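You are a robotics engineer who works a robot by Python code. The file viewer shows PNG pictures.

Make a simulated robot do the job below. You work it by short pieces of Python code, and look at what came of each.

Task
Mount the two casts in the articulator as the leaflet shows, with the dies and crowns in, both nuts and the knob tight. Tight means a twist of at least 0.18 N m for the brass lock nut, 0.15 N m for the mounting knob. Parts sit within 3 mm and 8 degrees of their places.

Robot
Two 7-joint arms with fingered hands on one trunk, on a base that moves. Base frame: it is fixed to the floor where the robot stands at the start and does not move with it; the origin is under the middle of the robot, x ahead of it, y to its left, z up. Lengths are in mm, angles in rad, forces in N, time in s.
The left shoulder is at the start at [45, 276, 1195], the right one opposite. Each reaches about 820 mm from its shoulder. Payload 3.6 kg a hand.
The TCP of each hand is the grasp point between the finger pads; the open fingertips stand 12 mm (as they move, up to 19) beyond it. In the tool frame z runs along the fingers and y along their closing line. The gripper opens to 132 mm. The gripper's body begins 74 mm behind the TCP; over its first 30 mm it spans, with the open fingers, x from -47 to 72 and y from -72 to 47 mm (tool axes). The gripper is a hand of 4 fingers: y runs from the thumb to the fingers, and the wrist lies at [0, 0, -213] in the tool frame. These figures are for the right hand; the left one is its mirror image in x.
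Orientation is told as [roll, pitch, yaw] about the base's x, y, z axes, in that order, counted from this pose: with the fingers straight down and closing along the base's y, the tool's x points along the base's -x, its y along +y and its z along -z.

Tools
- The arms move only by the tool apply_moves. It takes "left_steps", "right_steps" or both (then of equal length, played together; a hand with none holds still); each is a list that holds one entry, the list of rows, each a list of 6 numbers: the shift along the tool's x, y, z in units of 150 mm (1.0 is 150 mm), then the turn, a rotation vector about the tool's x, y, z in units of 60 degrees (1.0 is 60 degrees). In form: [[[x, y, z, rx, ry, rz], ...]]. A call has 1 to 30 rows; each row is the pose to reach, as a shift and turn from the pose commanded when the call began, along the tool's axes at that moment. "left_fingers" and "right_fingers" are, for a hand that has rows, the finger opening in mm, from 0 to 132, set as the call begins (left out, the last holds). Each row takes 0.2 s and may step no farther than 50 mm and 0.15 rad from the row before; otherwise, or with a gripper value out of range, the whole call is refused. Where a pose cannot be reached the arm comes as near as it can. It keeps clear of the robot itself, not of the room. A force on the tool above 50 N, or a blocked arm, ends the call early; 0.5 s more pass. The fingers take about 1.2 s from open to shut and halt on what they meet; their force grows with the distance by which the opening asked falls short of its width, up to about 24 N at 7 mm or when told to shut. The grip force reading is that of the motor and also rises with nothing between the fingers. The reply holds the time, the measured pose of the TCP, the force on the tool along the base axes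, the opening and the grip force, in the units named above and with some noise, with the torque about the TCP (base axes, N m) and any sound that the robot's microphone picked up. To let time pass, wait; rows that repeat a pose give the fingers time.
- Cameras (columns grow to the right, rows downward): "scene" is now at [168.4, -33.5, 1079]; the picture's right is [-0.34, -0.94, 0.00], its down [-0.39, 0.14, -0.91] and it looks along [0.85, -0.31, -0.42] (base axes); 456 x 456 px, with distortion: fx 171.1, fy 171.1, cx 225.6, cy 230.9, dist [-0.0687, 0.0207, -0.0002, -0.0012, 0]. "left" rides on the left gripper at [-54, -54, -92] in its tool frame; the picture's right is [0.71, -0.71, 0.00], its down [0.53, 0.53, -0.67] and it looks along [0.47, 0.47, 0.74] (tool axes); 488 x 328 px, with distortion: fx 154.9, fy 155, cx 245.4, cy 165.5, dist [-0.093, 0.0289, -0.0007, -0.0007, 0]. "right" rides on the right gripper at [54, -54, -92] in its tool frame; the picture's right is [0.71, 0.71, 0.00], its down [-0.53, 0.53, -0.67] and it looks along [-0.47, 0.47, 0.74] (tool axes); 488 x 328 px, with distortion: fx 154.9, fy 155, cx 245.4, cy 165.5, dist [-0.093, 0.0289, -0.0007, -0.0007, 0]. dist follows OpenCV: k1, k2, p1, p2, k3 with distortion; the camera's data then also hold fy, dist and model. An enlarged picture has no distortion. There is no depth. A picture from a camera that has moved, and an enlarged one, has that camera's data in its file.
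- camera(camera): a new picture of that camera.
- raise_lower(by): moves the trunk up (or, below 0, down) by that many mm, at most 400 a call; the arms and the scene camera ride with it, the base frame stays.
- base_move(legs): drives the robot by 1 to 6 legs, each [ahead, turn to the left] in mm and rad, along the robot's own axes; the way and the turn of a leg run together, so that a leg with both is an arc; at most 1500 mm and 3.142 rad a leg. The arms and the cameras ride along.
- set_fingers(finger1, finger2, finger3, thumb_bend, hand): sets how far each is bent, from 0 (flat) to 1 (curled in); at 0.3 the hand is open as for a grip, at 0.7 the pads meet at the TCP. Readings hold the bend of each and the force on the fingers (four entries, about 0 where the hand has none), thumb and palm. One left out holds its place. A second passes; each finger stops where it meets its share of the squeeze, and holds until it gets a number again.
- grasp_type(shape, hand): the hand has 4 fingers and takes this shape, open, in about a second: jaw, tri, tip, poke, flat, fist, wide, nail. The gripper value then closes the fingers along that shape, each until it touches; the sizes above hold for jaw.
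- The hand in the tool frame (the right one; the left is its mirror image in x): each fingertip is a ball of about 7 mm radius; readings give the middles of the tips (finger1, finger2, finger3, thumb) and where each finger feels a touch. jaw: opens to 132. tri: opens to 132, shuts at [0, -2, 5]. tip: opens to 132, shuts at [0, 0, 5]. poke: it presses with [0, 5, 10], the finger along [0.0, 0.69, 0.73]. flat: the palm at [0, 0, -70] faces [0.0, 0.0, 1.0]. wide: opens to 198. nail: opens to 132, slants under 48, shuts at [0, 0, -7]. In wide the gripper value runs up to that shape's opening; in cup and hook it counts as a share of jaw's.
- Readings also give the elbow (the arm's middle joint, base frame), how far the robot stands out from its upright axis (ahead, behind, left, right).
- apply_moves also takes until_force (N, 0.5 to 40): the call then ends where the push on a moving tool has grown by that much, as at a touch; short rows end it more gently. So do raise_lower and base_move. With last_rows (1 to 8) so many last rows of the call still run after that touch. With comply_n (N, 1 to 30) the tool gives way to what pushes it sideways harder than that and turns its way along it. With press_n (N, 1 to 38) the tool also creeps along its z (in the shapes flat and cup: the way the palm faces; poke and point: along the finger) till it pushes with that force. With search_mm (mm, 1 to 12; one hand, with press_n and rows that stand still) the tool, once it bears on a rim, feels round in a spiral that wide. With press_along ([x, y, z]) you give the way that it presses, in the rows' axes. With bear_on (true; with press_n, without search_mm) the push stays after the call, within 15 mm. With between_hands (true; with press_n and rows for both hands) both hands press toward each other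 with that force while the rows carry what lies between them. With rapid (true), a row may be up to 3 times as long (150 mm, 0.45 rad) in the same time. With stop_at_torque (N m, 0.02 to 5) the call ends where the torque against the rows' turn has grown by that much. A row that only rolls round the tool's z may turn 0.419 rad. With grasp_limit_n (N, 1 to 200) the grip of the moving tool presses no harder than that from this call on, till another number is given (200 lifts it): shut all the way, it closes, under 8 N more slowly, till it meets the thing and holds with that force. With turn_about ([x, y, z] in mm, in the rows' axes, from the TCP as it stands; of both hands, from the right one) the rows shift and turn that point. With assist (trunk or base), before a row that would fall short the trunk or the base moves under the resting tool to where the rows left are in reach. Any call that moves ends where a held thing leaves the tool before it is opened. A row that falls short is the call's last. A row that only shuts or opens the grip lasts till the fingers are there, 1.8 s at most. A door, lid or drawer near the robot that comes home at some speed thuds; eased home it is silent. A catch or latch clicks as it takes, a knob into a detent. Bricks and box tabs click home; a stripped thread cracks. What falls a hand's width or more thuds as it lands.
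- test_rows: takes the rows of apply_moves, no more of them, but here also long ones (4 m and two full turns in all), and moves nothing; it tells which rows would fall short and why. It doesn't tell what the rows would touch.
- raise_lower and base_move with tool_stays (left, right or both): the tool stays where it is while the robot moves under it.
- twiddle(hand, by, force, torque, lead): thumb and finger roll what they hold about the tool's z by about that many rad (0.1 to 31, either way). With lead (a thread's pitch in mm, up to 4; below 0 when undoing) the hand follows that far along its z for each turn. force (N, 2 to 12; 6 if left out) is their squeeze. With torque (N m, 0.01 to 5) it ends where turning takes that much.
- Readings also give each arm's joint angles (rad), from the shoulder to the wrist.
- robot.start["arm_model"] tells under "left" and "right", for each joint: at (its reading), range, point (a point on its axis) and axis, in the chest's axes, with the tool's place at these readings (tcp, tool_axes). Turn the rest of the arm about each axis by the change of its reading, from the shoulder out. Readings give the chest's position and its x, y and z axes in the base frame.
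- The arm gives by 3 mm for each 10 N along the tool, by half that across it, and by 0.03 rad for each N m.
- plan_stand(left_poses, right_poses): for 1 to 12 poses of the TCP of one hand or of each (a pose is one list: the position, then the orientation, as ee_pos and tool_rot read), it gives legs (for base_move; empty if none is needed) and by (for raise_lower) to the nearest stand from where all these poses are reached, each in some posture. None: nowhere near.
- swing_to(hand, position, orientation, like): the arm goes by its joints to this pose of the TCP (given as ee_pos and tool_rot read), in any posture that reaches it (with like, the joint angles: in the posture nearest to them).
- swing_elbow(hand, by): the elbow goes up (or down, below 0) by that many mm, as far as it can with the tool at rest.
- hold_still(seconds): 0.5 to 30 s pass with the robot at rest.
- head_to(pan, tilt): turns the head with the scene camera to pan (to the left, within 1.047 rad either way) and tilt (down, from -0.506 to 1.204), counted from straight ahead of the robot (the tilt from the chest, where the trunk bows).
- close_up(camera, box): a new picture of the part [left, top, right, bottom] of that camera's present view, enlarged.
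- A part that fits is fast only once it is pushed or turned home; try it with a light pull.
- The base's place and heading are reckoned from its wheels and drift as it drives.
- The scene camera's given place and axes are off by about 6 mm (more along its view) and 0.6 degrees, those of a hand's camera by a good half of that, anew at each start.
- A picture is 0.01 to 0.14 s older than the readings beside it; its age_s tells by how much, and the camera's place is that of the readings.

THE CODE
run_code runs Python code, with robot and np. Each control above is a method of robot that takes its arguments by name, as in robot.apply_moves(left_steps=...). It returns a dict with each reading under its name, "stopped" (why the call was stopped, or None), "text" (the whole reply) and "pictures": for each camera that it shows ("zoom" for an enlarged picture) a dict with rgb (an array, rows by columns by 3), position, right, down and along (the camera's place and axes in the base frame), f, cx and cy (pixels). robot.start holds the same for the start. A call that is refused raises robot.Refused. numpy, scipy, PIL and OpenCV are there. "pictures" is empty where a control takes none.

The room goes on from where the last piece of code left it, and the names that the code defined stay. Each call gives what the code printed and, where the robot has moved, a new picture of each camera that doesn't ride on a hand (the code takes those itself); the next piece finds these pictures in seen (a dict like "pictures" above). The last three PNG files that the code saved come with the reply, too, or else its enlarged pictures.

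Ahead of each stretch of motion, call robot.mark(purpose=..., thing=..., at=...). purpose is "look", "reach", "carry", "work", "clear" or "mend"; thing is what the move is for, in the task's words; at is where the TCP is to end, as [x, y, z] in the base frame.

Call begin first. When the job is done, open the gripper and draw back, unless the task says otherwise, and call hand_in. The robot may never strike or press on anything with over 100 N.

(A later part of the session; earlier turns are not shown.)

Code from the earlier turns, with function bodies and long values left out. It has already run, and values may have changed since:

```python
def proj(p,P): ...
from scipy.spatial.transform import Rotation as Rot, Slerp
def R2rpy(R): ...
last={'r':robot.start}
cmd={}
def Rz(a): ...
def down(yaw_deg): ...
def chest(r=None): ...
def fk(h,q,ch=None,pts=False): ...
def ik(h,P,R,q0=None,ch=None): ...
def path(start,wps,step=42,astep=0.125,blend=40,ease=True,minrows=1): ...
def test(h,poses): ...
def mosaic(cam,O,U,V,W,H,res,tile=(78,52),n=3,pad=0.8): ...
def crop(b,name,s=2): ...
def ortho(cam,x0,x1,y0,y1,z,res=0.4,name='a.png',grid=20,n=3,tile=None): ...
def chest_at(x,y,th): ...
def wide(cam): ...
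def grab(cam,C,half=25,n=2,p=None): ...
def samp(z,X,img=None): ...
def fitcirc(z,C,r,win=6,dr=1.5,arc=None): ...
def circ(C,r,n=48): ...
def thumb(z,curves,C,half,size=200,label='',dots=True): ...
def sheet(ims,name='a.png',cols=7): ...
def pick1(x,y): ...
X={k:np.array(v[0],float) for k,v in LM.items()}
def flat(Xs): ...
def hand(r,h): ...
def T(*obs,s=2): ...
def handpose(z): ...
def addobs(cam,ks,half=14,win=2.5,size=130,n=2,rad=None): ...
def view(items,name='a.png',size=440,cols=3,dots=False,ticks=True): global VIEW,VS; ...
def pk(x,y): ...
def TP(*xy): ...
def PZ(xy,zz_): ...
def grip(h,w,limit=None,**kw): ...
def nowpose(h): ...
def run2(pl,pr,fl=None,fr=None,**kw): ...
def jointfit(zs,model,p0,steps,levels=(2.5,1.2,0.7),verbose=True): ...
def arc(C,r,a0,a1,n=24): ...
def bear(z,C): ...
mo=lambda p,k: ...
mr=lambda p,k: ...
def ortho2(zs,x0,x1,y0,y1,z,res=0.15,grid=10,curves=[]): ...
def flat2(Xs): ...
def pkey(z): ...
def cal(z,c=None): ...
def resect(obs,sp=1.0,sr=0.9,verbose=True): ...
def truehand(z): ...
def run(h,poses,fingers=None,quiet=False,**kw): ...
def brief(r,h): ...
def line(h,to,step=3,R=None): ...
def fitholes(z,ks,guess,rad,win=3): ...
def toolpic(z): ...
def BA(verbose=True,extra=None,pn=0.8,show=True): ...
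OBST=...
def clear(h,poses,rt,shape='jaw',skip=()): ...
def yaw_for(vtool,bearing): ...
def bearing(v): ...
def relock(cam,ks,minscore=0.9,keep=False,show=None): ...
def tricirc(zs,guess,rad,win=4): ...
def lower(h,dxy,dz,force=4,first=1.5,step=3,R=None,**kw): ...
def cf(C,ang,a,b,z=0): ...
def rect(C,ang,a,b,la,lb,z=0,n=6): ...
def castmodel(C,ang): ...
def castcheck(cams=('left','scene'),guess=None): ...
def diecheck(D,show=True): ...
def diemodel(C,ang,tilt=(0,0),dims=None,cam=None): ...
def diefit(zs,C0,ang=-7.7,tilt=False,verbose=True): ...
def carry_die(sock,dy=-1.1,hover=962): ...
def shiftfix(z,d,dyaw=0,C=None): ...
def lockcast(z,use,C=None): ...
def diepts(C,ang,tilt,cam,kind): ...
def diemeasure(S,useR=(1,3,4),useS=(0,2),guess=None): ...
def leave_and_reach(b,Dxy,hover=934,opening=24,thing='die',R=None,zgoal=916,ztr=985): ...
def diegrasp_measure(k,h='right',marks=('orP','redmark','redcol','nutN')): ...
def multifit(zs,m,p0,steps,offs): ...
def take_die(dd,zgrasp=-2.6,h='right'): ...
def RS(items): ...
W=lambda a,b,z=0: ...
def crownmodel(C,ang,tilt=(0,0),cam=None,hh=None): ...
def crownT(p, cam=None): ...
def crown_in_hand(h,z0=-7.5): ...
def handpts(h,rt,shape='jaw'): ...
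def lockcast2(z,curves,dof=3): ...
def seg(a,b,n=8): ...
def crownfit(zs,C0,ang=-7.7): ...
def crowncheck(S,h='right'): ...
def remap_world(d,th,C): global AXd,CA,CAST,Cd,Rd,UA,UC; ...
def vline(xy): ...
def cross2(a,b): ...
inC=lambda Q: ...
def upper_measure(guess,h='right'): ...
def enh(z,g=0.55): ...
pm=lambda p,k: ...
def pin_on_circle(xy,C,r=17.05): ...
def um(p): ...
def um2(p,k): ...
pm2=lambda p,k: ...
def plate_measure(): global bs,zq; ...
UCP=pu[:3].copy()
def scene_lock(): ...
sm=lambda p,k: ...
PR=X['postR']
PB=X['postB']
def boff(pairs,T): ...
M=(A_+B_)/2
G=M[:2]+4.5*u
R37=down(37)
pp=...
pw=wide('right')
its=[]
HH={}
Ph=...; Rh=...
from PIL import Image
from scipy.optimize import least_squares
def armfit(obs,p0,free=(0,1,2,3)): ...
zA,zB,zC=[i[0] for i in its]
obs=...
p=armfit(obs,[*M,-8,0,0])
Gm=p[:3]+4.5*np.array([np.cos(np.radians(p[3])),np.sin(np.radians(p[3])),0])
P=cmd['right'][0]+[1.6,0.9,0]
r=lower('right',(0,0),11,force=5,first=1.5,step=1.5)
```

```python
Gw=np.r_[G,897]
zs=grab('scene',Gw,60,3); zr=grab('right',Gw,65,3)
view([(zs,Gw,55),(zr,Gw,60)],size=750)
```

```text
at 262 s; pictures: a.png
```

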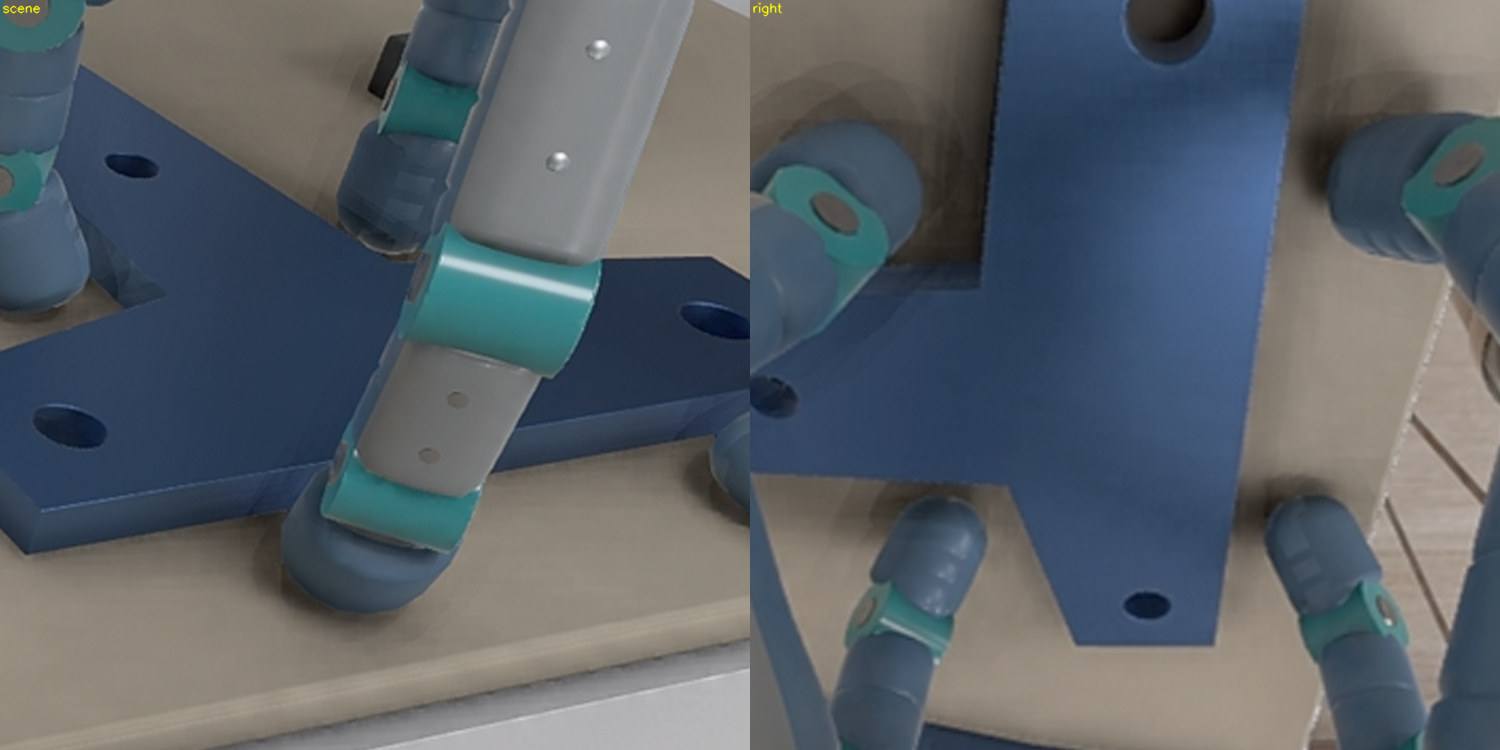

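```python
P=cmd['right'][0]-[0,0,1.3]
r=run('right',[(P,R37)]*3,fingers=0,grasp_limit_n=14); hand(r,'right')
```

```text
t=263.0 right P=[ 424.8 -309.7  906.6] cmd=[ 424.3 -310.2  903.6] rpy=[ 0.3 -0.2 37.1] F=[-0.4, -0.4, 6.9] mF=[-0.12, 0.81, 6.04] T=[0.09, 0.07, -0.02] open=65.4 grip=0.0 q7=-1.091
tips [[42.0, -0.7, 4.7], [0.0, 39.4, 5.5], [-43.9, 0.3, 4.3], [-0.6, -36.9, 5.5]] forces [2.3, 2.0, 2.5, 0.1, 0.3, 0.0] {'right_touch': [[43.2, 0.3, 12.6], [-0.1, 40.4, 13.4], [-46.0, -0.3, 13.4], None]}
at 263 s; pictures: scene
```

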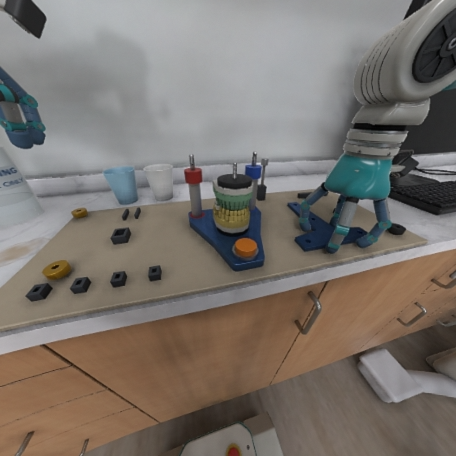

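```python
r=grip('right',0,14)
```

```text
t=263.9 right P=[ 422.4 -307.6  904.5] cmd=[ 424.3 -310.2  903.6] rpy=[ 0.4 -0.1 37.1] F=[-1.3, 0.3, 5.6] mF=[-0.31, 2.02, 5.95] T=[0.03, 0.0, 0.05] open=63.8 grip=14.2 q7=-1.093
tips [[42.0, -0.7, 4.7], [0.3, 36.5, 4.9], [-43.0, -0.3, 4.2], [-0.6, -36.9, 5.5]] forces [2.4, 1.3, 3.1, 0.1, 1.1, 0.1] {'right_touch': [[42.6, -0.5, 13.3], [-4.2, 32.5, 5.3], [-44.4, -1.4, 13.2], [-3.5, -32.1, 4.9]]}
at 264 s; pictures: scene
```

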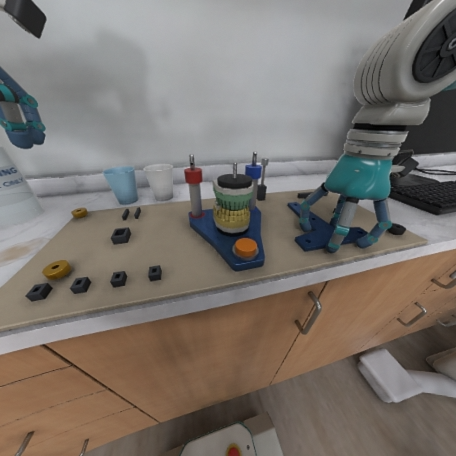

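```python
zs=grab('scene',Gw,60,3); zr=grab('right',Gw,65,3)
view([(zs,Gw,55),(zr,Gw,60)],size=750)
print(last['r']['text'])
```

```text
time_s: 263.9
left_ee_pos: [590.3, 131.2, 1054.0]
left_tool_rot: [-0.002, -0.003, -0.591]
left_wrist_force: [-0.6, 0.0, -0.3]
left_mean force: [0.11, 0.07, 0.15]
left_torque: [0.03, 0.04, 0.0]
left_opening: 59.8
left_finger_force: 0.1
left_shape: jaw
left_bend: [0.52, 0.52, 0.52, 0.52]
left_finger forces: [0.0, 0.1, 0.0, 0.0, 0.0, 0.0]
left_fingertips: [[-37.0, 0.2, 5.0], [0.0, 35.5, 5.0], [36.5, -0.8, 5.0], [0.5, -36.8, 4.7]]
left_joint angles: [1.48, 0.955, -1.127, 1.772, -1.449, 1.684, -0.894]
left_elbow: [473.9, 393.5, 1229.0]
right_ee_pos: [422.4, -307.6, 904.5]
right_tool_rot: [0.007, -0.001, 0.647]
right_wrist_force: [-1.3, 0.3, 5.6]
right_mean force: [-0.31, 2.02, 5.95]
right_torque: [0.03, 0.0, 0.05]
right_opening: 63.8
right_finger_force: 14.2
right_shape: jaw
right_bend: [0.49, 0.52, 0.48, 0.52]
right_finger forces: [2.4, 1.3, 3.1, 0.1, 1.1, 0.1]
right_fingertips: [[42.0, -0.7, 4.7], [0.3, 36.5, 4.9], [-43.0, -0.3, 4.2], [-0.6, -36.9, 5.5]]
right_touch: [[42.6, -0.5, 13.3], [-4.2, 32.5, 5.3], [-44.4, -1.4, 13.2], [-3.5, -32.1, 4.9]]
right_joint angles: [1.052, 1.197, -1.18, 2.239, 1.384, -1.447, -1.093]
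right_elbow: [274.3, -555.0, 1160.4]
right joints allow a turn about the tool's z of: [4.189, -1.92]
trunk travel left (down, up): [-457.0, 219.0]
robot x, y, heading: [112.4, -4.2, -0.132]
stands out: [519.0, 258.0, 507.0, 589.0]
chest position: [117.1, -2.5, 1180.4]
chest axes: [[0.9911, -0.1319, -0.0197], [0.1319, 0.9913, -0.0003], [0.0196, -0.0023, 0.9998]]
head pan, tilt: [-0.25, 0.6]
at 264 s; pictures: a.png
```

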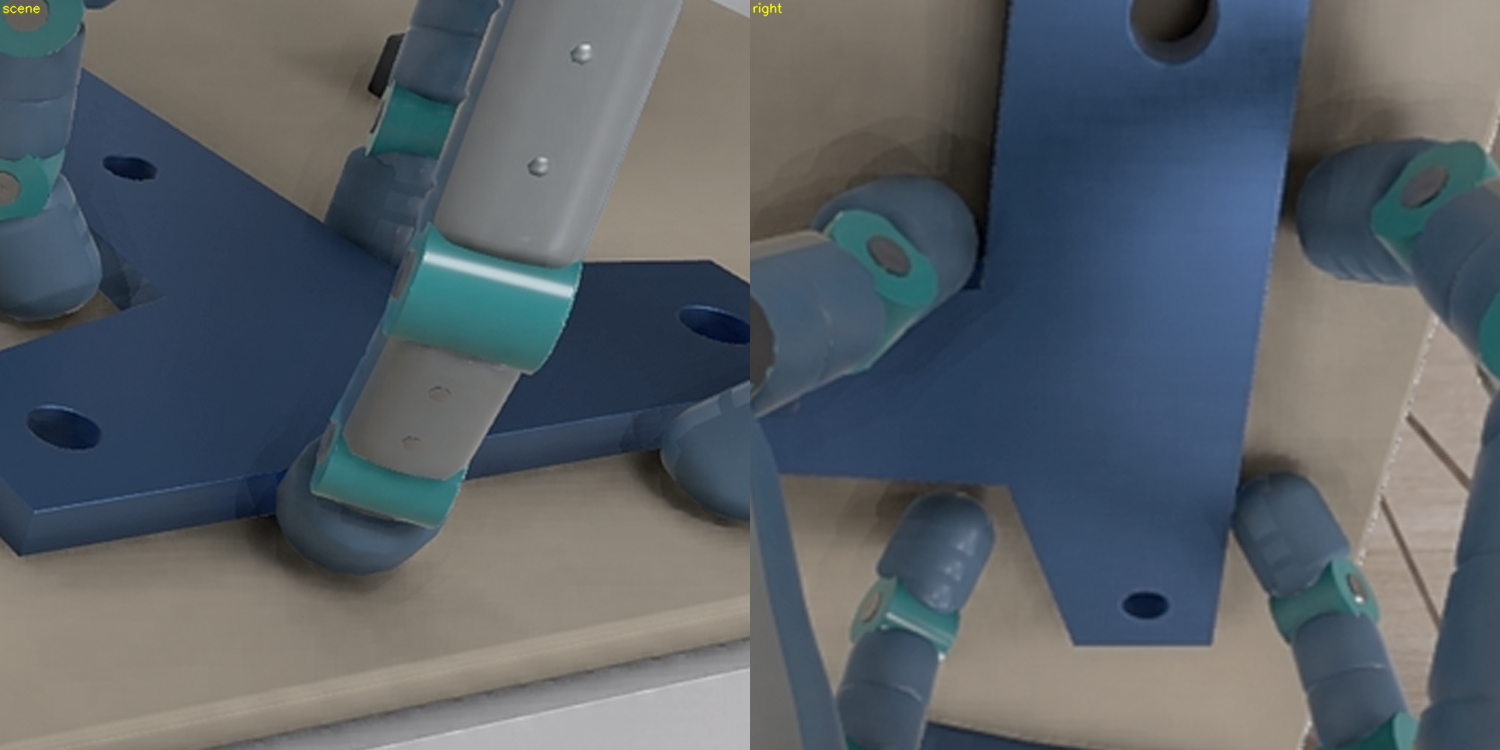

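```python
P=cmd['right'][0]+[0,0,1.3]
r=run('right',[(P,R37)]*5,fingers=0,grasp_limit_n=14); hand(r,'right')
```

```text
t=265.0 right P=[ 422.1 -308.3  905.1] cmd=[ 424.3 -310.2  904.9] rpy=[ 0.1  0.  37.2] F=[-0.1, 1.3, -0.5] mF=[0.78, 0.71, 0.17] T=[0.06, -0.07, 0.02] open=57.3 grip=14.1 q7=-1.091
tips [[34.4, -0.2, 4.0], [-0.4, 31.0, 3.8], [-36.6, 0.0, 3.4], [0.1, -33.6, 4.3]] forces [7.9, 10.1, 10.3, 0.0, 12.0, 0.0] {'right_touch': [[31.4, -2.8, 4.0], [-3.2, 28.6, 4.1], [-32.6, 1.3, 5.0], [1.0, -30.3, 3.7]]}
at 265 s; pictures: scene
```

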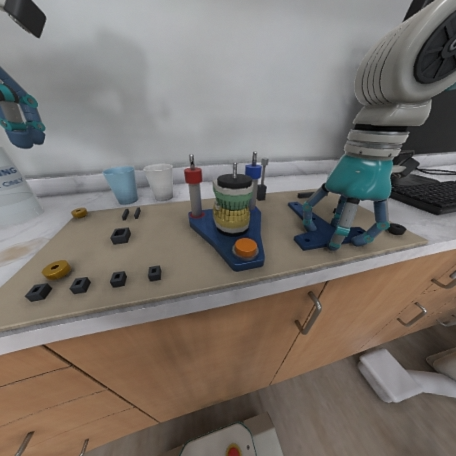

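```python
robot.mark(purpose='carry',thing='upper arm onto the two posts and the stud',at=[555.5,-158.5,1005])
P=cmd['right'][0].copy()
r=run('right',[(P+[0,0,z],R37) for z in (3,9,17,28,42,56,64,64)]); hand(r,'right')
Gw=np.r_[G,963]
zs=grab('scene',Gw+[40,0,0],110,2); pw=wide('right')
view([(zs,Gw+[40,0,0],100)],size=750)
Image.fromarray(pw['rgb']).resize((976,656),Image.LANCZOS).save('b.png')
```

```text
t=267.1 right P=[ 421.5 -309.3  969.6] cmd=[ 424.3 -310.2  968.9] rpy=[ 0.1  0.3 37.1] F=[-0.4, -0.2, -2.0] mF=None T=[0.02, 0.07, 0.04] open=57.3 grip=14.0 q7=-1.087
tips [[34.4, -0.2, 4.0], [-0.4, 31.0, 3.8], [-36.6, 0.0, 3.4], [0.1, -33.6, 4.3]] forces [8.2, 10.2, 9.8, 0.0, 11.8, 0.0] {'right_touch': [[30.7, -3.3, 4.1], [-3.5, 28.6, 3.8], [-33.2, 0.8, 4.1], [0.3, -29.5, 4.5]]}
at 267 s; pictures: scene, a.png, b.png
```

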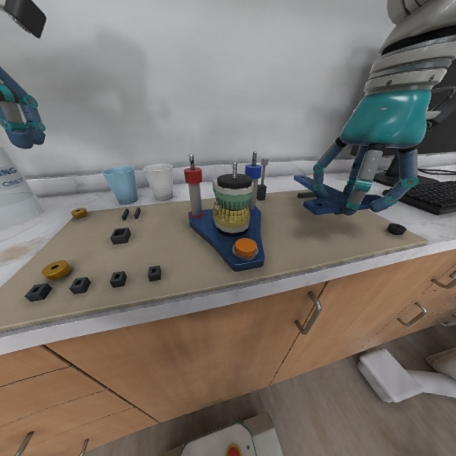

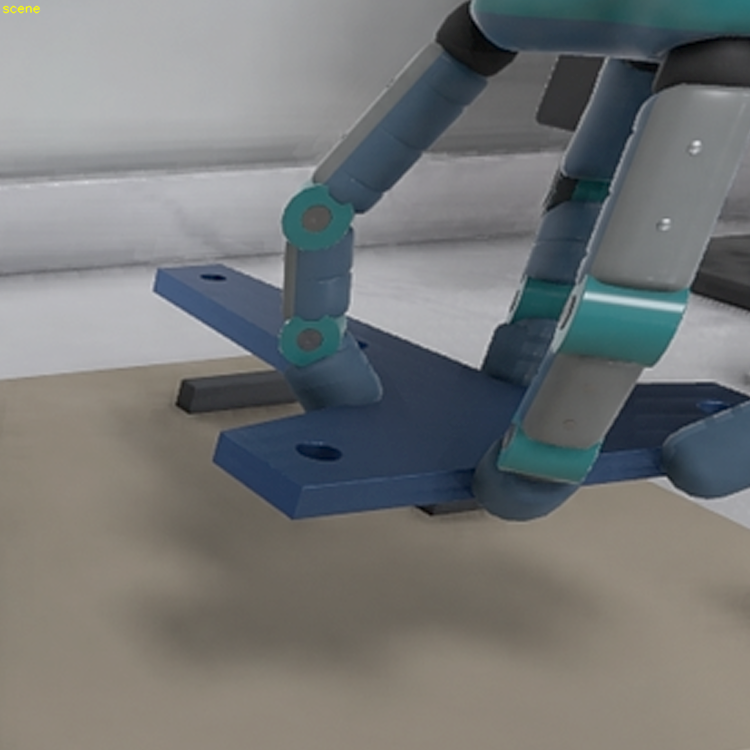

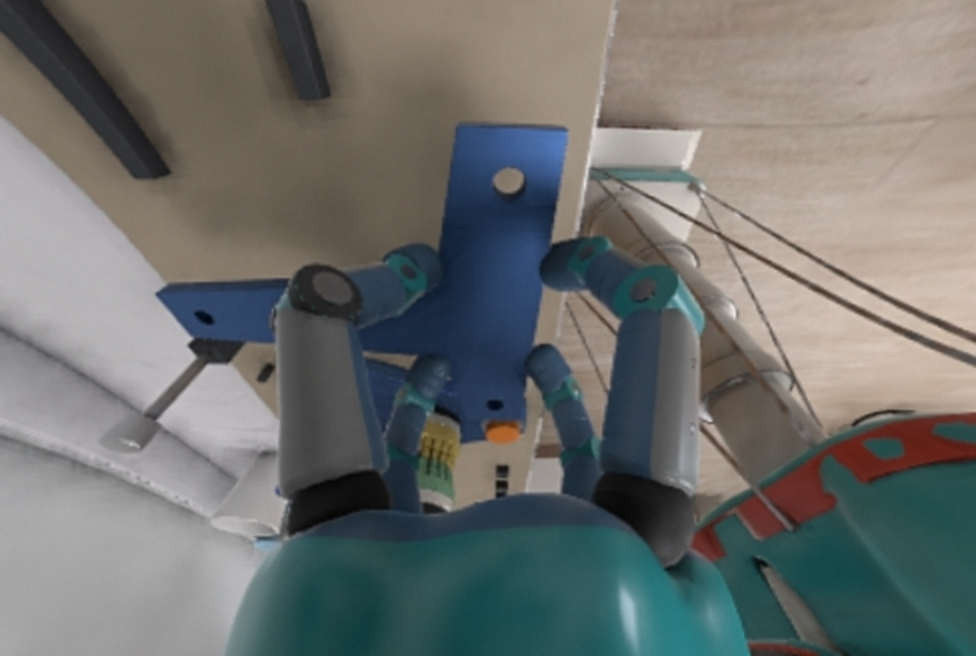

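```python
Ph,Rh=truehand(wide('right') | {'cam':'right'})
print(Ph)
p0=np.array([Ph[0]-4.5*0.99,Ph[1]+0.6,Ph[2]-3.5,-8,0,0])
def apts(p,ab):
    R=Rot.from_euler('ZYX',[p[3],p[4],p[5]],degrees=True).as_matrix(); ab=np.atleast_2d(np.array(ab,float))
    if ab.shape[1]==2: ab=np.c_[ab,np.zeros(len(ab))]
    return p[:3]+ab@R.T
OUT=[(-15,70),(-15,-70),(14.5,-70),(24.5,-21),(140,-12),(140,12),(24.5,21),(14.5,70),(-15,70)]
def hole(a,b,r,n=24): t=np.linspace(0,2*np.pi,n+1); return np.c_[a+r*np.cos(t),b+r*np.sin(t)]
def amodel(p): return [apts(p,OUT),apts(p,hole(0,55,4.75)),apts(p,hole(0,-55,4.75)),apts(p,hole(60,0,4.1)),apts(p,hole(127,0,3.7))]
ZA=[grab('right',apts(p0,ab)[0],24,3) for ab in ((0,55),(0,-55),(128,0))]
view([(z,apts(p0,ab)[0],22,amodel(p0)) for z,ab in zip(ZA,((0,55),(0,-55),(128,0)))],size=500)
```

```text
[ 421.4 -309.4  969. ]
at 267 s; pictures: a.png
```

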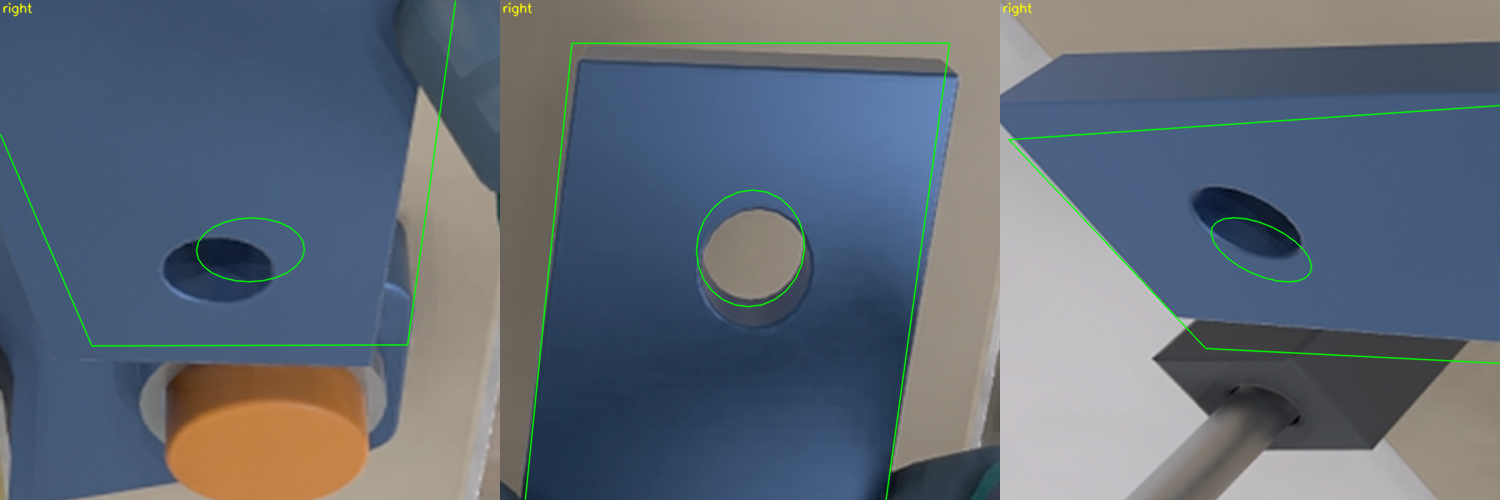

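```python
pks=[((0,55),(218,270)),((-15,70),(369,366)),((14.5,70),(52,357)),((0,-55),(755.5,268)),((14.5,-70),(580,60)),((-15,-70),(958,76)),((127,0),(1247,222)),((140,12),(1176,317))]
obs=[(pk(*xy)[0],ab,*pk(*xy)[1:]) for ab,xy in pks]
p=armfit(obs,p0,free=range(6)); print(p)
p4=armfit(obs,p0); print(p4)
view([(z,apts(p0,ab)[0],22,amodel(p)) for z,ab in zip(ZA,((0,55),(0,-55),(128,0)))]+[(zs,Gw+[40,0,0],100,amodel(p))],size=500,cols=2)
```

```text
res mm [-0.2 -0.2  0.1  0.1  0.3  0.1 -0.2  0.2  0.4  0.1 -0.2 -0.1 -0.7 -0.1
  0.5  0. ]
[ 418.5 -307.3  965.9   -9.8    0.8    0.4]
res mm [-0.1 -1.1  0.  -1.2  0.5 -0.8  0.2  0.4  0.9  0.4  0.   0.3 -1.2  0.6
 -0.1  0.9]
[ 418.3 -307.   965.    -9.9    0.     0. ]
at 267 s; pictures: a.png
```

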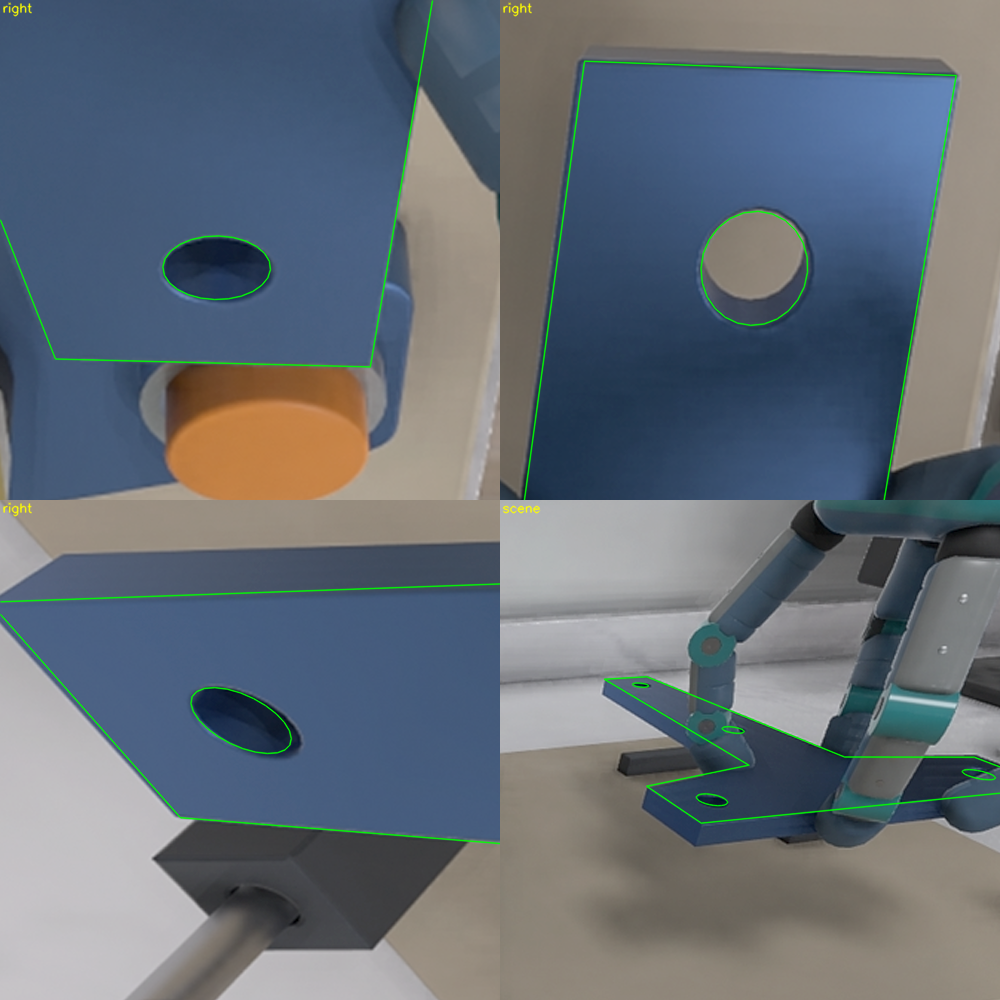

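```python
Rp=Rot.from_euler('ZYX',p[3:6],degrees=True).as_matrix()
t_arm=Rh.T@(p[:3]-Ph); R_arm=Rh.T@Rp; print(t_arm, np.degrees(R2rpy(Rh)))
MP=(PR+PB)/2; sb=np.degrees(np.arctan2(*(PR-PB)[[1,0]]))+90
yw=np.degrees(R2rpy(Rh))[2]+(sb-p[3])-360; Rt=down(yw); print(sb,yw)
tgt=np.r_[MP[:2],1032.5]-Rt@t_arm+[1.3,-0.8,0]; print(tgt)
P=cmd['right'][0].copy()
pp=path(cmd['right'],[(np.array([P[0]+8,P[1]+5,1045.]),down(-15)),(np.array([490,-240,1053.]),down(-78)),(np.array([tgt[0],tgt[1],1053.]),Rt),(tgt,Rt)],blend=25,astep=0.135)
print(len(pp),test('right',pp))
worst={}
for P_,R_ in pp:
    o=np.array(OUT,float); pts=np.concatenate([np.linspace(a,b,12) for a,b in zip(o[:-1],o[1:])]); W_=P_+(t_arm+np.c_[pts,np.full(len(pts),-8.)]@R_arm.T)@R_.T
    for k,(x,y,rr,zt_) in OBST.items():
        dr=np.hypot(W_[:,0]-x,W_[:,1]-y)-rr; dz=W_[:,2]-zt_; d=np.where(dz>0,np.hypot(np.maximum(dr,0),dz),dr).min(); worst[k]=min(worst.get(k,1e9),d)
    print(P_.round(0),round(np.degrees(R2rpy(R_))[2]),W_[:,0].min().round(0),end=' | ')
print({k:round(v) for k,v in worst.items() if v<50},clear('right',pp,34))
```

```text
[1.1 3.4 3.1] [ 0.2  0.1 37.2]
172.03477405673084 -141.0507322818417
[ 558.1 -158.  1035.6]
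25 every row is in reach
[ 425. -310.  975.] 33 390.0 | [ 426. -309.  986.] 25 384.0 | [ 427. -308.  998.] 17 378.0 | [ 428. -308. 1009.] 10 372.0 | [ 430. -307. 1020.] 2 368.0 | [ 431. -306. 1031.] -6 365.0 | [ 432. -305. 1042.] -13 364.0 | [ 438. -299. 1046.] -21 368.0 | [ 445. -291. 1047.] -29 374.0 | [ 452. -283. 1048.] -37 382.0 | [ 459. -275. 1049.] -44 390.0 | [ 466. -267. 1050.] -52 397.0 | [ 473. -259. 1051.] -60 404.0 | [ 480. -251. 1052.] -67 413.0 | [ 487. -243. 1053.] -75 406.0 | [ 495. -234. 1053.] -83 400.0 | [ 503. -224. 1053.] -90 396.0 | [ 512. -214. 1053.] -98 394.0 | [ 520. -204. 1053.] -106 394.0 | [ 528. -194. 1053.] -113 396.0 | [ 537. -184. 1053.] -121 401.0 | [ 545. -174. 1053.] -129 408.0 | [ 553. -164. 1053.] -137 416.0 | [ 558. -158. 1048.] -141 421.0 | [ 558. -158. 1036.] -141 421.0 | {'postR': 12, 'postB': 13, 'stack': 39, 'corner1': 39, 'corner-1': 39, 'uplate': 31, 'stud': 17, 'slR': 50, 'colR': 29, 'colB': 30} {'postB': 22.5}
at 267 s; pictures: scene
```

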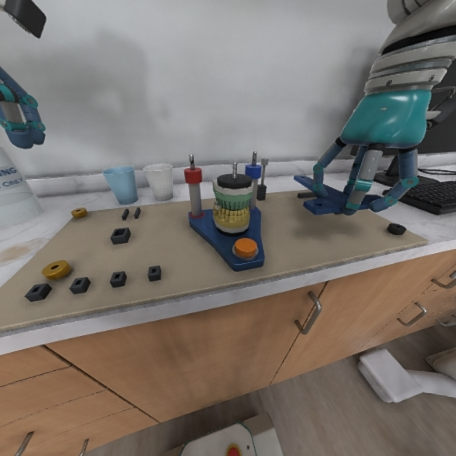

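```python
r=run('right',pp); hand(r,'right')
zR=grab('right',PR+[0,0,8],25,3); zB=grab('right',PB+[0,0,8],25,3); ST=np.r_[UCP[:2],1015.]
zs1=grab('scene',PR+[0,0,5],28,3); zs2=grab('scene',PB+[0,0,5],28,3); zs3=grab('scene',ST+[0,0,5],28,3); zS=grab('right',ST+[0,0,0],35,3)
view([(zR,PR+[0,0,8],22),(zB,PB+[0,0,8],22),(zS,ST,32),(zs1,PR+[0,0,5],24),(zs2,PB+[0,0,5],24),(zs3,ST+[0,0,5],24)],size=500)
```

```text
t=272.6 right P=[ 555.3 -156.6 1036.5] cmd=[ 558.1 -158.  1035.6] rpy=[  -0.1    0.2 -140.9] F=[0.2, 0.9, -1.1] mF=None T=[0.0, -0.06, 0.0] open=56.5 grip=13.9 q7=2.021
tips [[34.4, -0.2, 4.0], [-0.4, 31.0, 3.8], [-36.6, 0.0, 3.4], [0.7, -33.0, 4.0]] forces [8.1, 10.3, 11.3, 0.0, 13.3, 0.0] {'right_touch': [[31.4, -3.8, 3.9], [-3.6, 27.9, 4.2], [-32.0, 1.0, 5.2], [1.4, -30.6, 3.6]]}
at 273 s; pictures: scene, a.png
```

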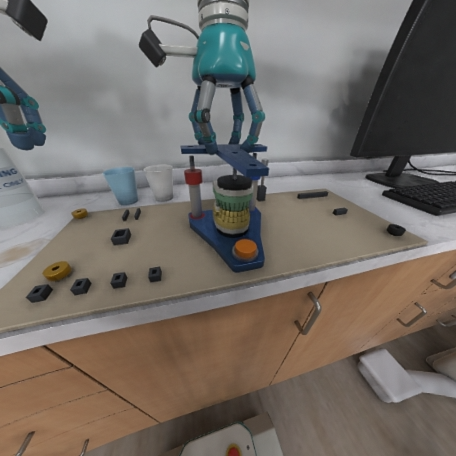

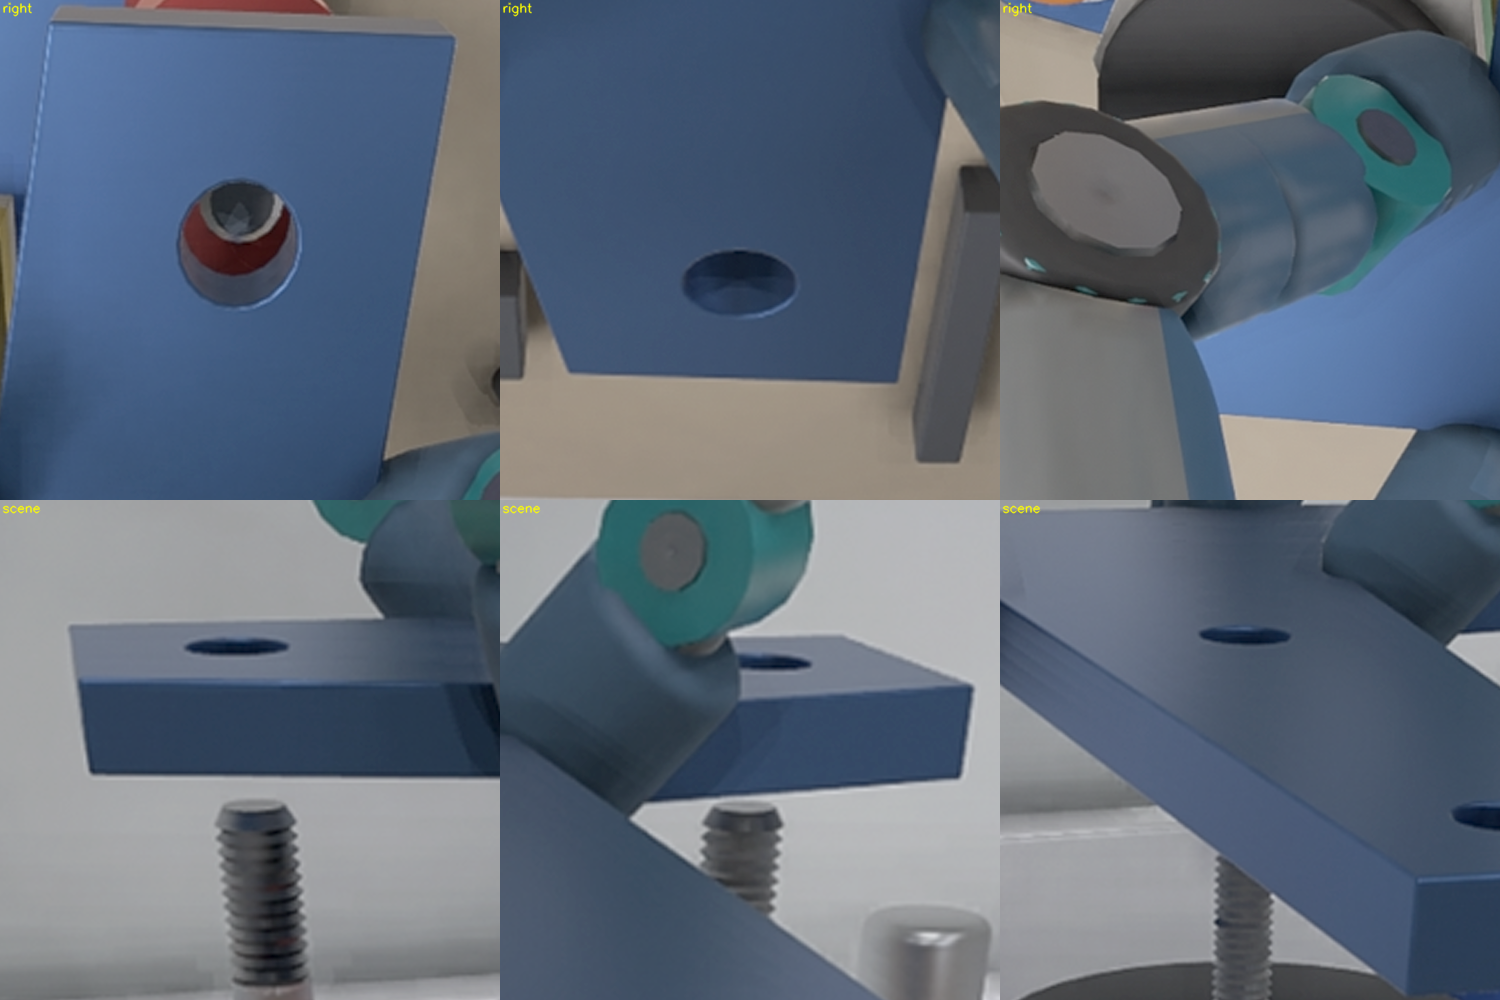

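```python
print('red',boff([((239.5,244),(240,207)),((236.5,647),(254,806))],PR))
print('blue',boff([((759,662),(744,807))],PB))
print('stud',boff([((1245,635),(1243,930))],ST))
print('right cam planes: hole R',PZ((239.5,244),1032.5),'post R',PZ((240,207),1018),'hole B',PZ((739.5,284),1032.5))
print('scene planes: hole R',PZ((236.5,647),1032.5),'post R',PZ((254,806),1018))
print(truehand(zR)[0],np.degrees(R2rpy(truehand(zR)[1])))
```

```text
right bearing -83.4 left by -0.59
scene bearing -11.0 left by 0.05
red [-0.6  0.2]
scene bearing -30.7 left by -0.18
blue [-0.1 -0.2]
scene bearing -24.7 left by 0.64
stud [0.3 0.6]
right cam planes: hole R [ 566.4 -102.1 1032.5] post R [ 567.1 -103.1 1018. ] hole B [ 551.6 -209.5 1032.5]
scene planes: hole R [ 564.3 -103.6 1032.5] post R [ 568.4 -104.5 1018. ]
[ 555.7 -155.2 1034.5] [  -0.1    0.1 -140.9]
at 273 s; pictures: none, as the robot has not moved
```

```python
r=lower('right',(0.4,-0.3),33,force=7,first=2,step=3)
```

```text
t=275.4 right P=[ 556.4 -156.9 1011.5] cmd=[ 558.5 -158.3 1010.4] rpy=[  -0.4    0.1 -140.8] F=[0.4, -0.4, 0.9] mF=None T=[0.03, 0.1, 0.03] open=54.8 grip=13.7 q7=2.018
   stopped in row 12 (right hand): the force on the tool changed by as much as was asked; the commanded pose now lies on the row's line, as far along as the tool got
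went down 25.2
tips [[32.1, -0.6, 3.9], [-0.4, 31.0, 3.8], [-34.9, 0.3, 3.5], [0.4, -29.8, 3.0]] forces [8.0, 9.6, 9.2, 0.0, 11.9, 0.1] {'right_touch': [[31.3, -3.1, 9.1], [-2.8, 28.1, 4.8], [-32.1, 2.4, 6.2], [2.5, -30.4, 10.0]]}
at 275 s; pictures: scene
```

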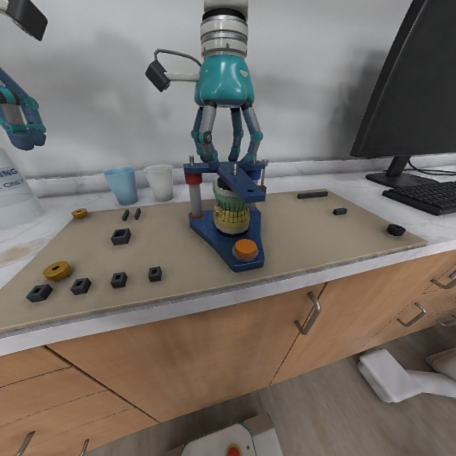

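```python
def lookarm():
    global zR,zB,zs1,zs2,zs3,zs0
    zR=grab('right',PR+[0,0,-12],25,3); zB=grab('right',PB+[0,0,-12],25,3)
    zs1=grab('scene',PR+[0,0,-15],28,3); zs2=grab('scene',PB+[0,0,-15],28,3); zs3=grab('scene',ST+[0,0,-15],35,3); zs0=grab('scene',ST+[0,0,-20],100,3)
    view([(zR,PR+[0,0,-12],22),(zB,PB+[0,0,-12],22),(zs0,ST+[0,0,-20],95),(zs1,PR+[0,0,-15],24),(zs2,PB+[0,0,-15],24),(zs3,ST+[0,0,-15],32)],size=500)
lookarm()
```

```text
at 276 s; pictures: a.png
```

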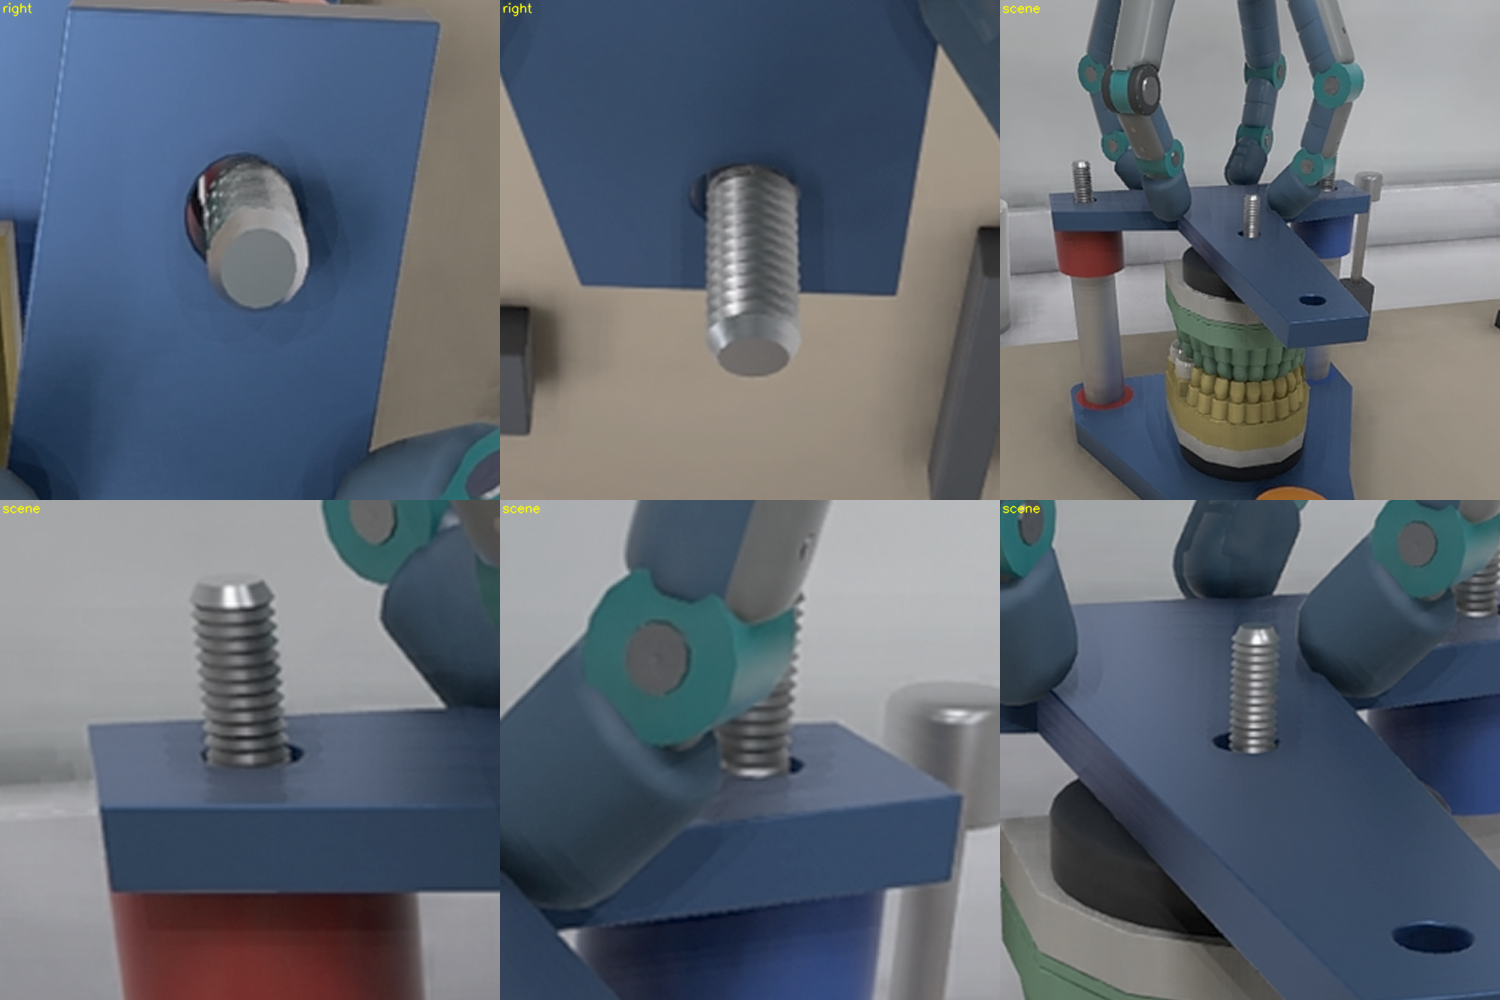

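```python
robot.mark(purpose='clear',thing='upper arm',at=[558,-158,1050])
P0=cmd['right'][0].copy()
r=run('right',[(P0,Rt)],fingers=76); hand(r,'right')
uu=np.array([np.cos(np.radians(sb)),np.sin(np.radians(sb))]); vv=np.array([-uu[1],uu[0]])
for i,(a,b,rr) in enumerate([(0,55,15),(0,-55,15),(0,0,15),(35,0,20),(70,0,18),(100,0,15),(128,0,13)]):
    OBST['arm%d'%i]=(*(MP[:2]+a*uu+b*vv),rr,1002.6)
KN=X['knob']; RK=down(-98)
pp=[(P0+[0,0,7],Rt)]
pp+=path(pp[0],[(P0+[0,0,45],Rt),(np.array([480,-290,1050.]),down(-120)),(np.array([KN[0]+2,KN[1]-0.5,990.]),RK),(np.array([KN[0]+2,KN[1]-0.5,940.]),RK)],blend=26)
print(len(pp),clear('right',pp,45),test('right',pp))
zk=grab('scene',KN,150,2); view([(zk,KN+[20,-30,0],130)],size=800)
```

```text
t=276.5 right P=[ 556.6 -156.9 1011.4] cmd=[ 558.5 -158.3 1010.4] rpy=[  -0.1    0.1 -140.7] F=[0.0, -0.2, -0.4] mF=[0.06, 0.14, 0.3] T=[-0.01, -0.01, 0.01] open=76.5 grip=0.1 q7=2.019
tips [[44.7, -0.1, 5.3], [-0.2, 45.5, 4.7], [-45.6, 0.3, 5.6], [-0.2, -45.4, 5.2]] forces [0.0, 0.1, 0.0, 0.0, 0.0, 0.1] {}
13 {'arm3': 5.0, 'uplate': 13.6, 'arm1': 14.5, 'corner1': 15.3, 'corner-1': 15.4, 'arm0': 17.4, 'colR': 17.7, 'stack': 17.9, 'colB': 20.3, 'arm2': 21.5, 'arm4': 22.5, 'postB': 24.6, 'postR': 25.0} every row is in reach
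at 277 s; pictures: scene, a.png
```

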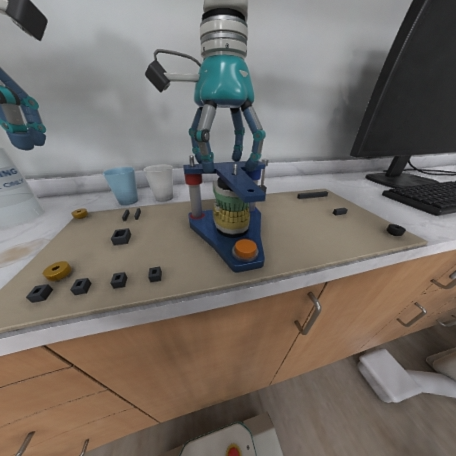

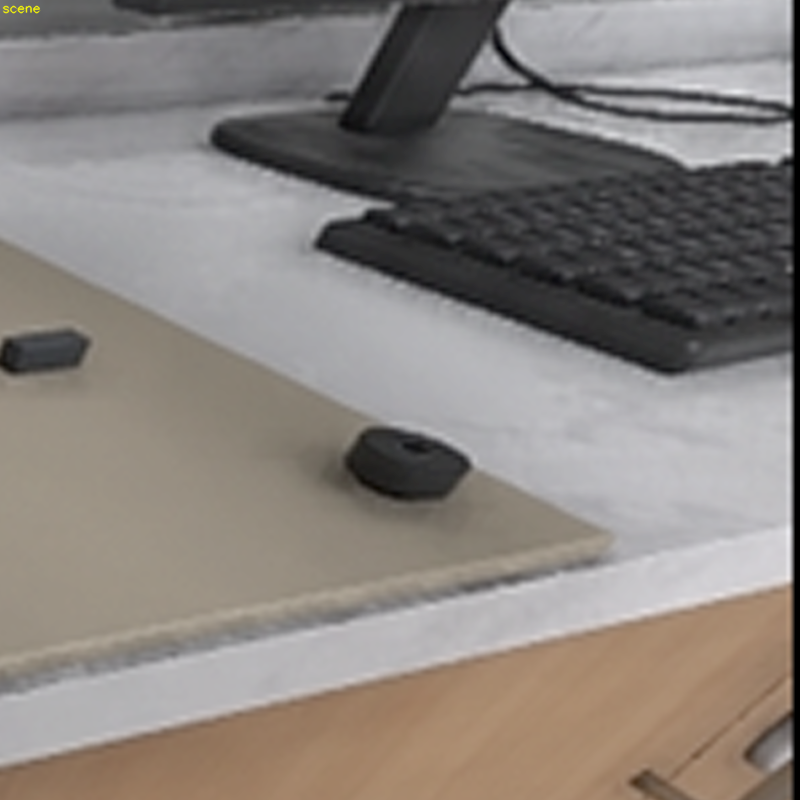

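```python
print(PZ((315,247),891),PZ((677,374),891))
robot.mark(purpose='reach',thing='black mounting knob',at=[KN[0],KN[1],909])
r=run('right',pp)
r=robot.grasp_type(shape='tip',hand='right'); hand(r,'right')
z=grab('right',KN,22,4); Ph,Rh=truehand(z); zs=grab('scene',KN,25,4); zs0=grab('scene',ST+[0,0,-20],100,3)
C,rr,s=fitcirc(cal(z),KN,12.5,win=4,dr=1); C2,r2,s2=fitcirc(cal(z),KN,3,win=4,dr=0.6); print(C,rr,s,C2,r2,s2,Ph,C2-Ph)
view([(z,KN,20),(zs,KN-[0,0,5],20),(zs0,ST+[0,0,-30],95)],size=520)
```

```text
[ 524.7 -639.6  891. ] [ 395.9 -627.4  891. ]
t=279.6 right P=[ 389.2 -438.1  941.1] cmd=[ 391.1 -439.2  940. ] rpy=[  0.1  -0.1 -97.8] F=[0.3, -0.6, 0.9] mF=None T=[0.01, 0.01, 0.0] open=76.6 grip=0.0 q7=0.836
tips [[94.0, -0.5, -7.3], [0.1, 72.4, 4.9], [-92.0, 0.0, -5.6], [-0.6, -71.6, 5.1]] forces [0.0, 0.0, 0.0, 0.0, 0.0, 0.0] {}
[ 387.5 -436.4  906.9] 12.77879136029868 1.7805399894714355 [ 387.6 -436.6  906.9] 3.3268918515351844 1.841818928718567 [ 388.4 -437.5  939.3] [ -0.7   0.9 -32.4]
at 281 s; pictures: scene, a.png
```

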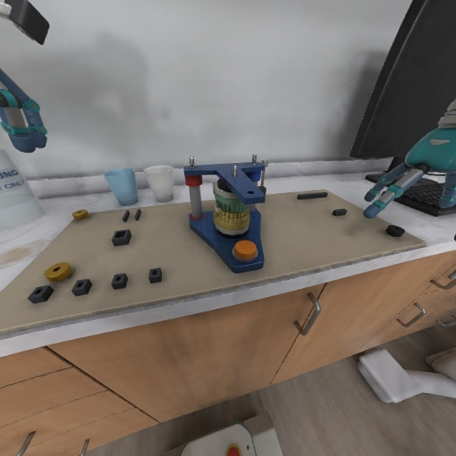

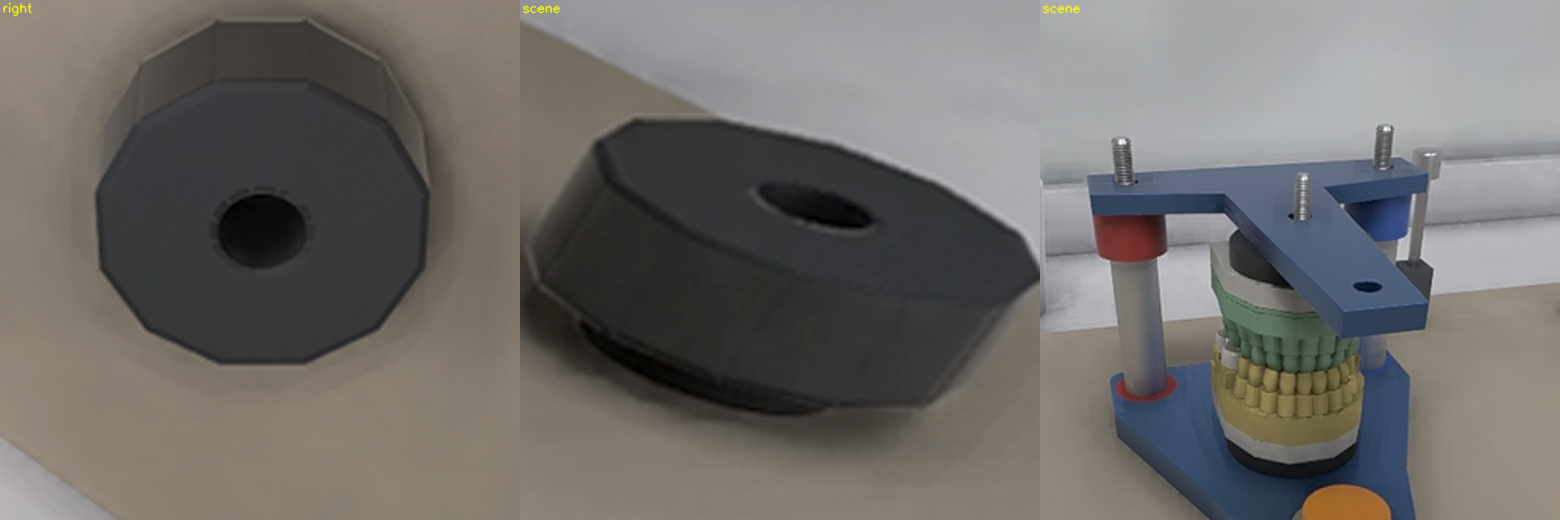

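```python
P=cmd['right'][0]+[-0.7,0.8,0]
r=run('right',[(P-[0,0,z],RK) for z in (3,8,15,22,27,29.5,30)],fingers=40); hand(r,'right')
z=grab('right',KN,25,3); zs=grab('scene',KN,30,3); Ph,Rh=truehand(z)
C2,r2,s2=fitcirc(cal(z),KN,3.3,win=4,dr=0.6); print(C2,r2,s2,Ph,C2-Ph)
view([(z,KN,25),(zs,KN-[0,0,5],30)],size=520)
```

```text
t=282.4 right P=[ 389.1 -438.4  909.8] cmd=[ 390.4 -438.4  910. ] rpy=[  0.1  -0.1 -97.9] F=[0.4, -0.2, -0.6] mF=None T=[0.03, 0.0, 0.01] open=44.7 grip=5.8 q7=0.859
tips [[96.0, 0.1, -9.0], [-0.2, 23.9, 4.2], [-96.7, -0.6, -9.5], [0.0, -31.3, 4.3]] forces [0.0, 0.0, 0.1, 0.0, 0.0, 0.0] {}
[ 388.9 -438.7  906.9] 3.3565655334936366 1.8627514839172363 [ 388.6 -438.2  909.3] [ 0.3 -0.5 -2.4]
at 282 s; pictures: scene, a.png
```

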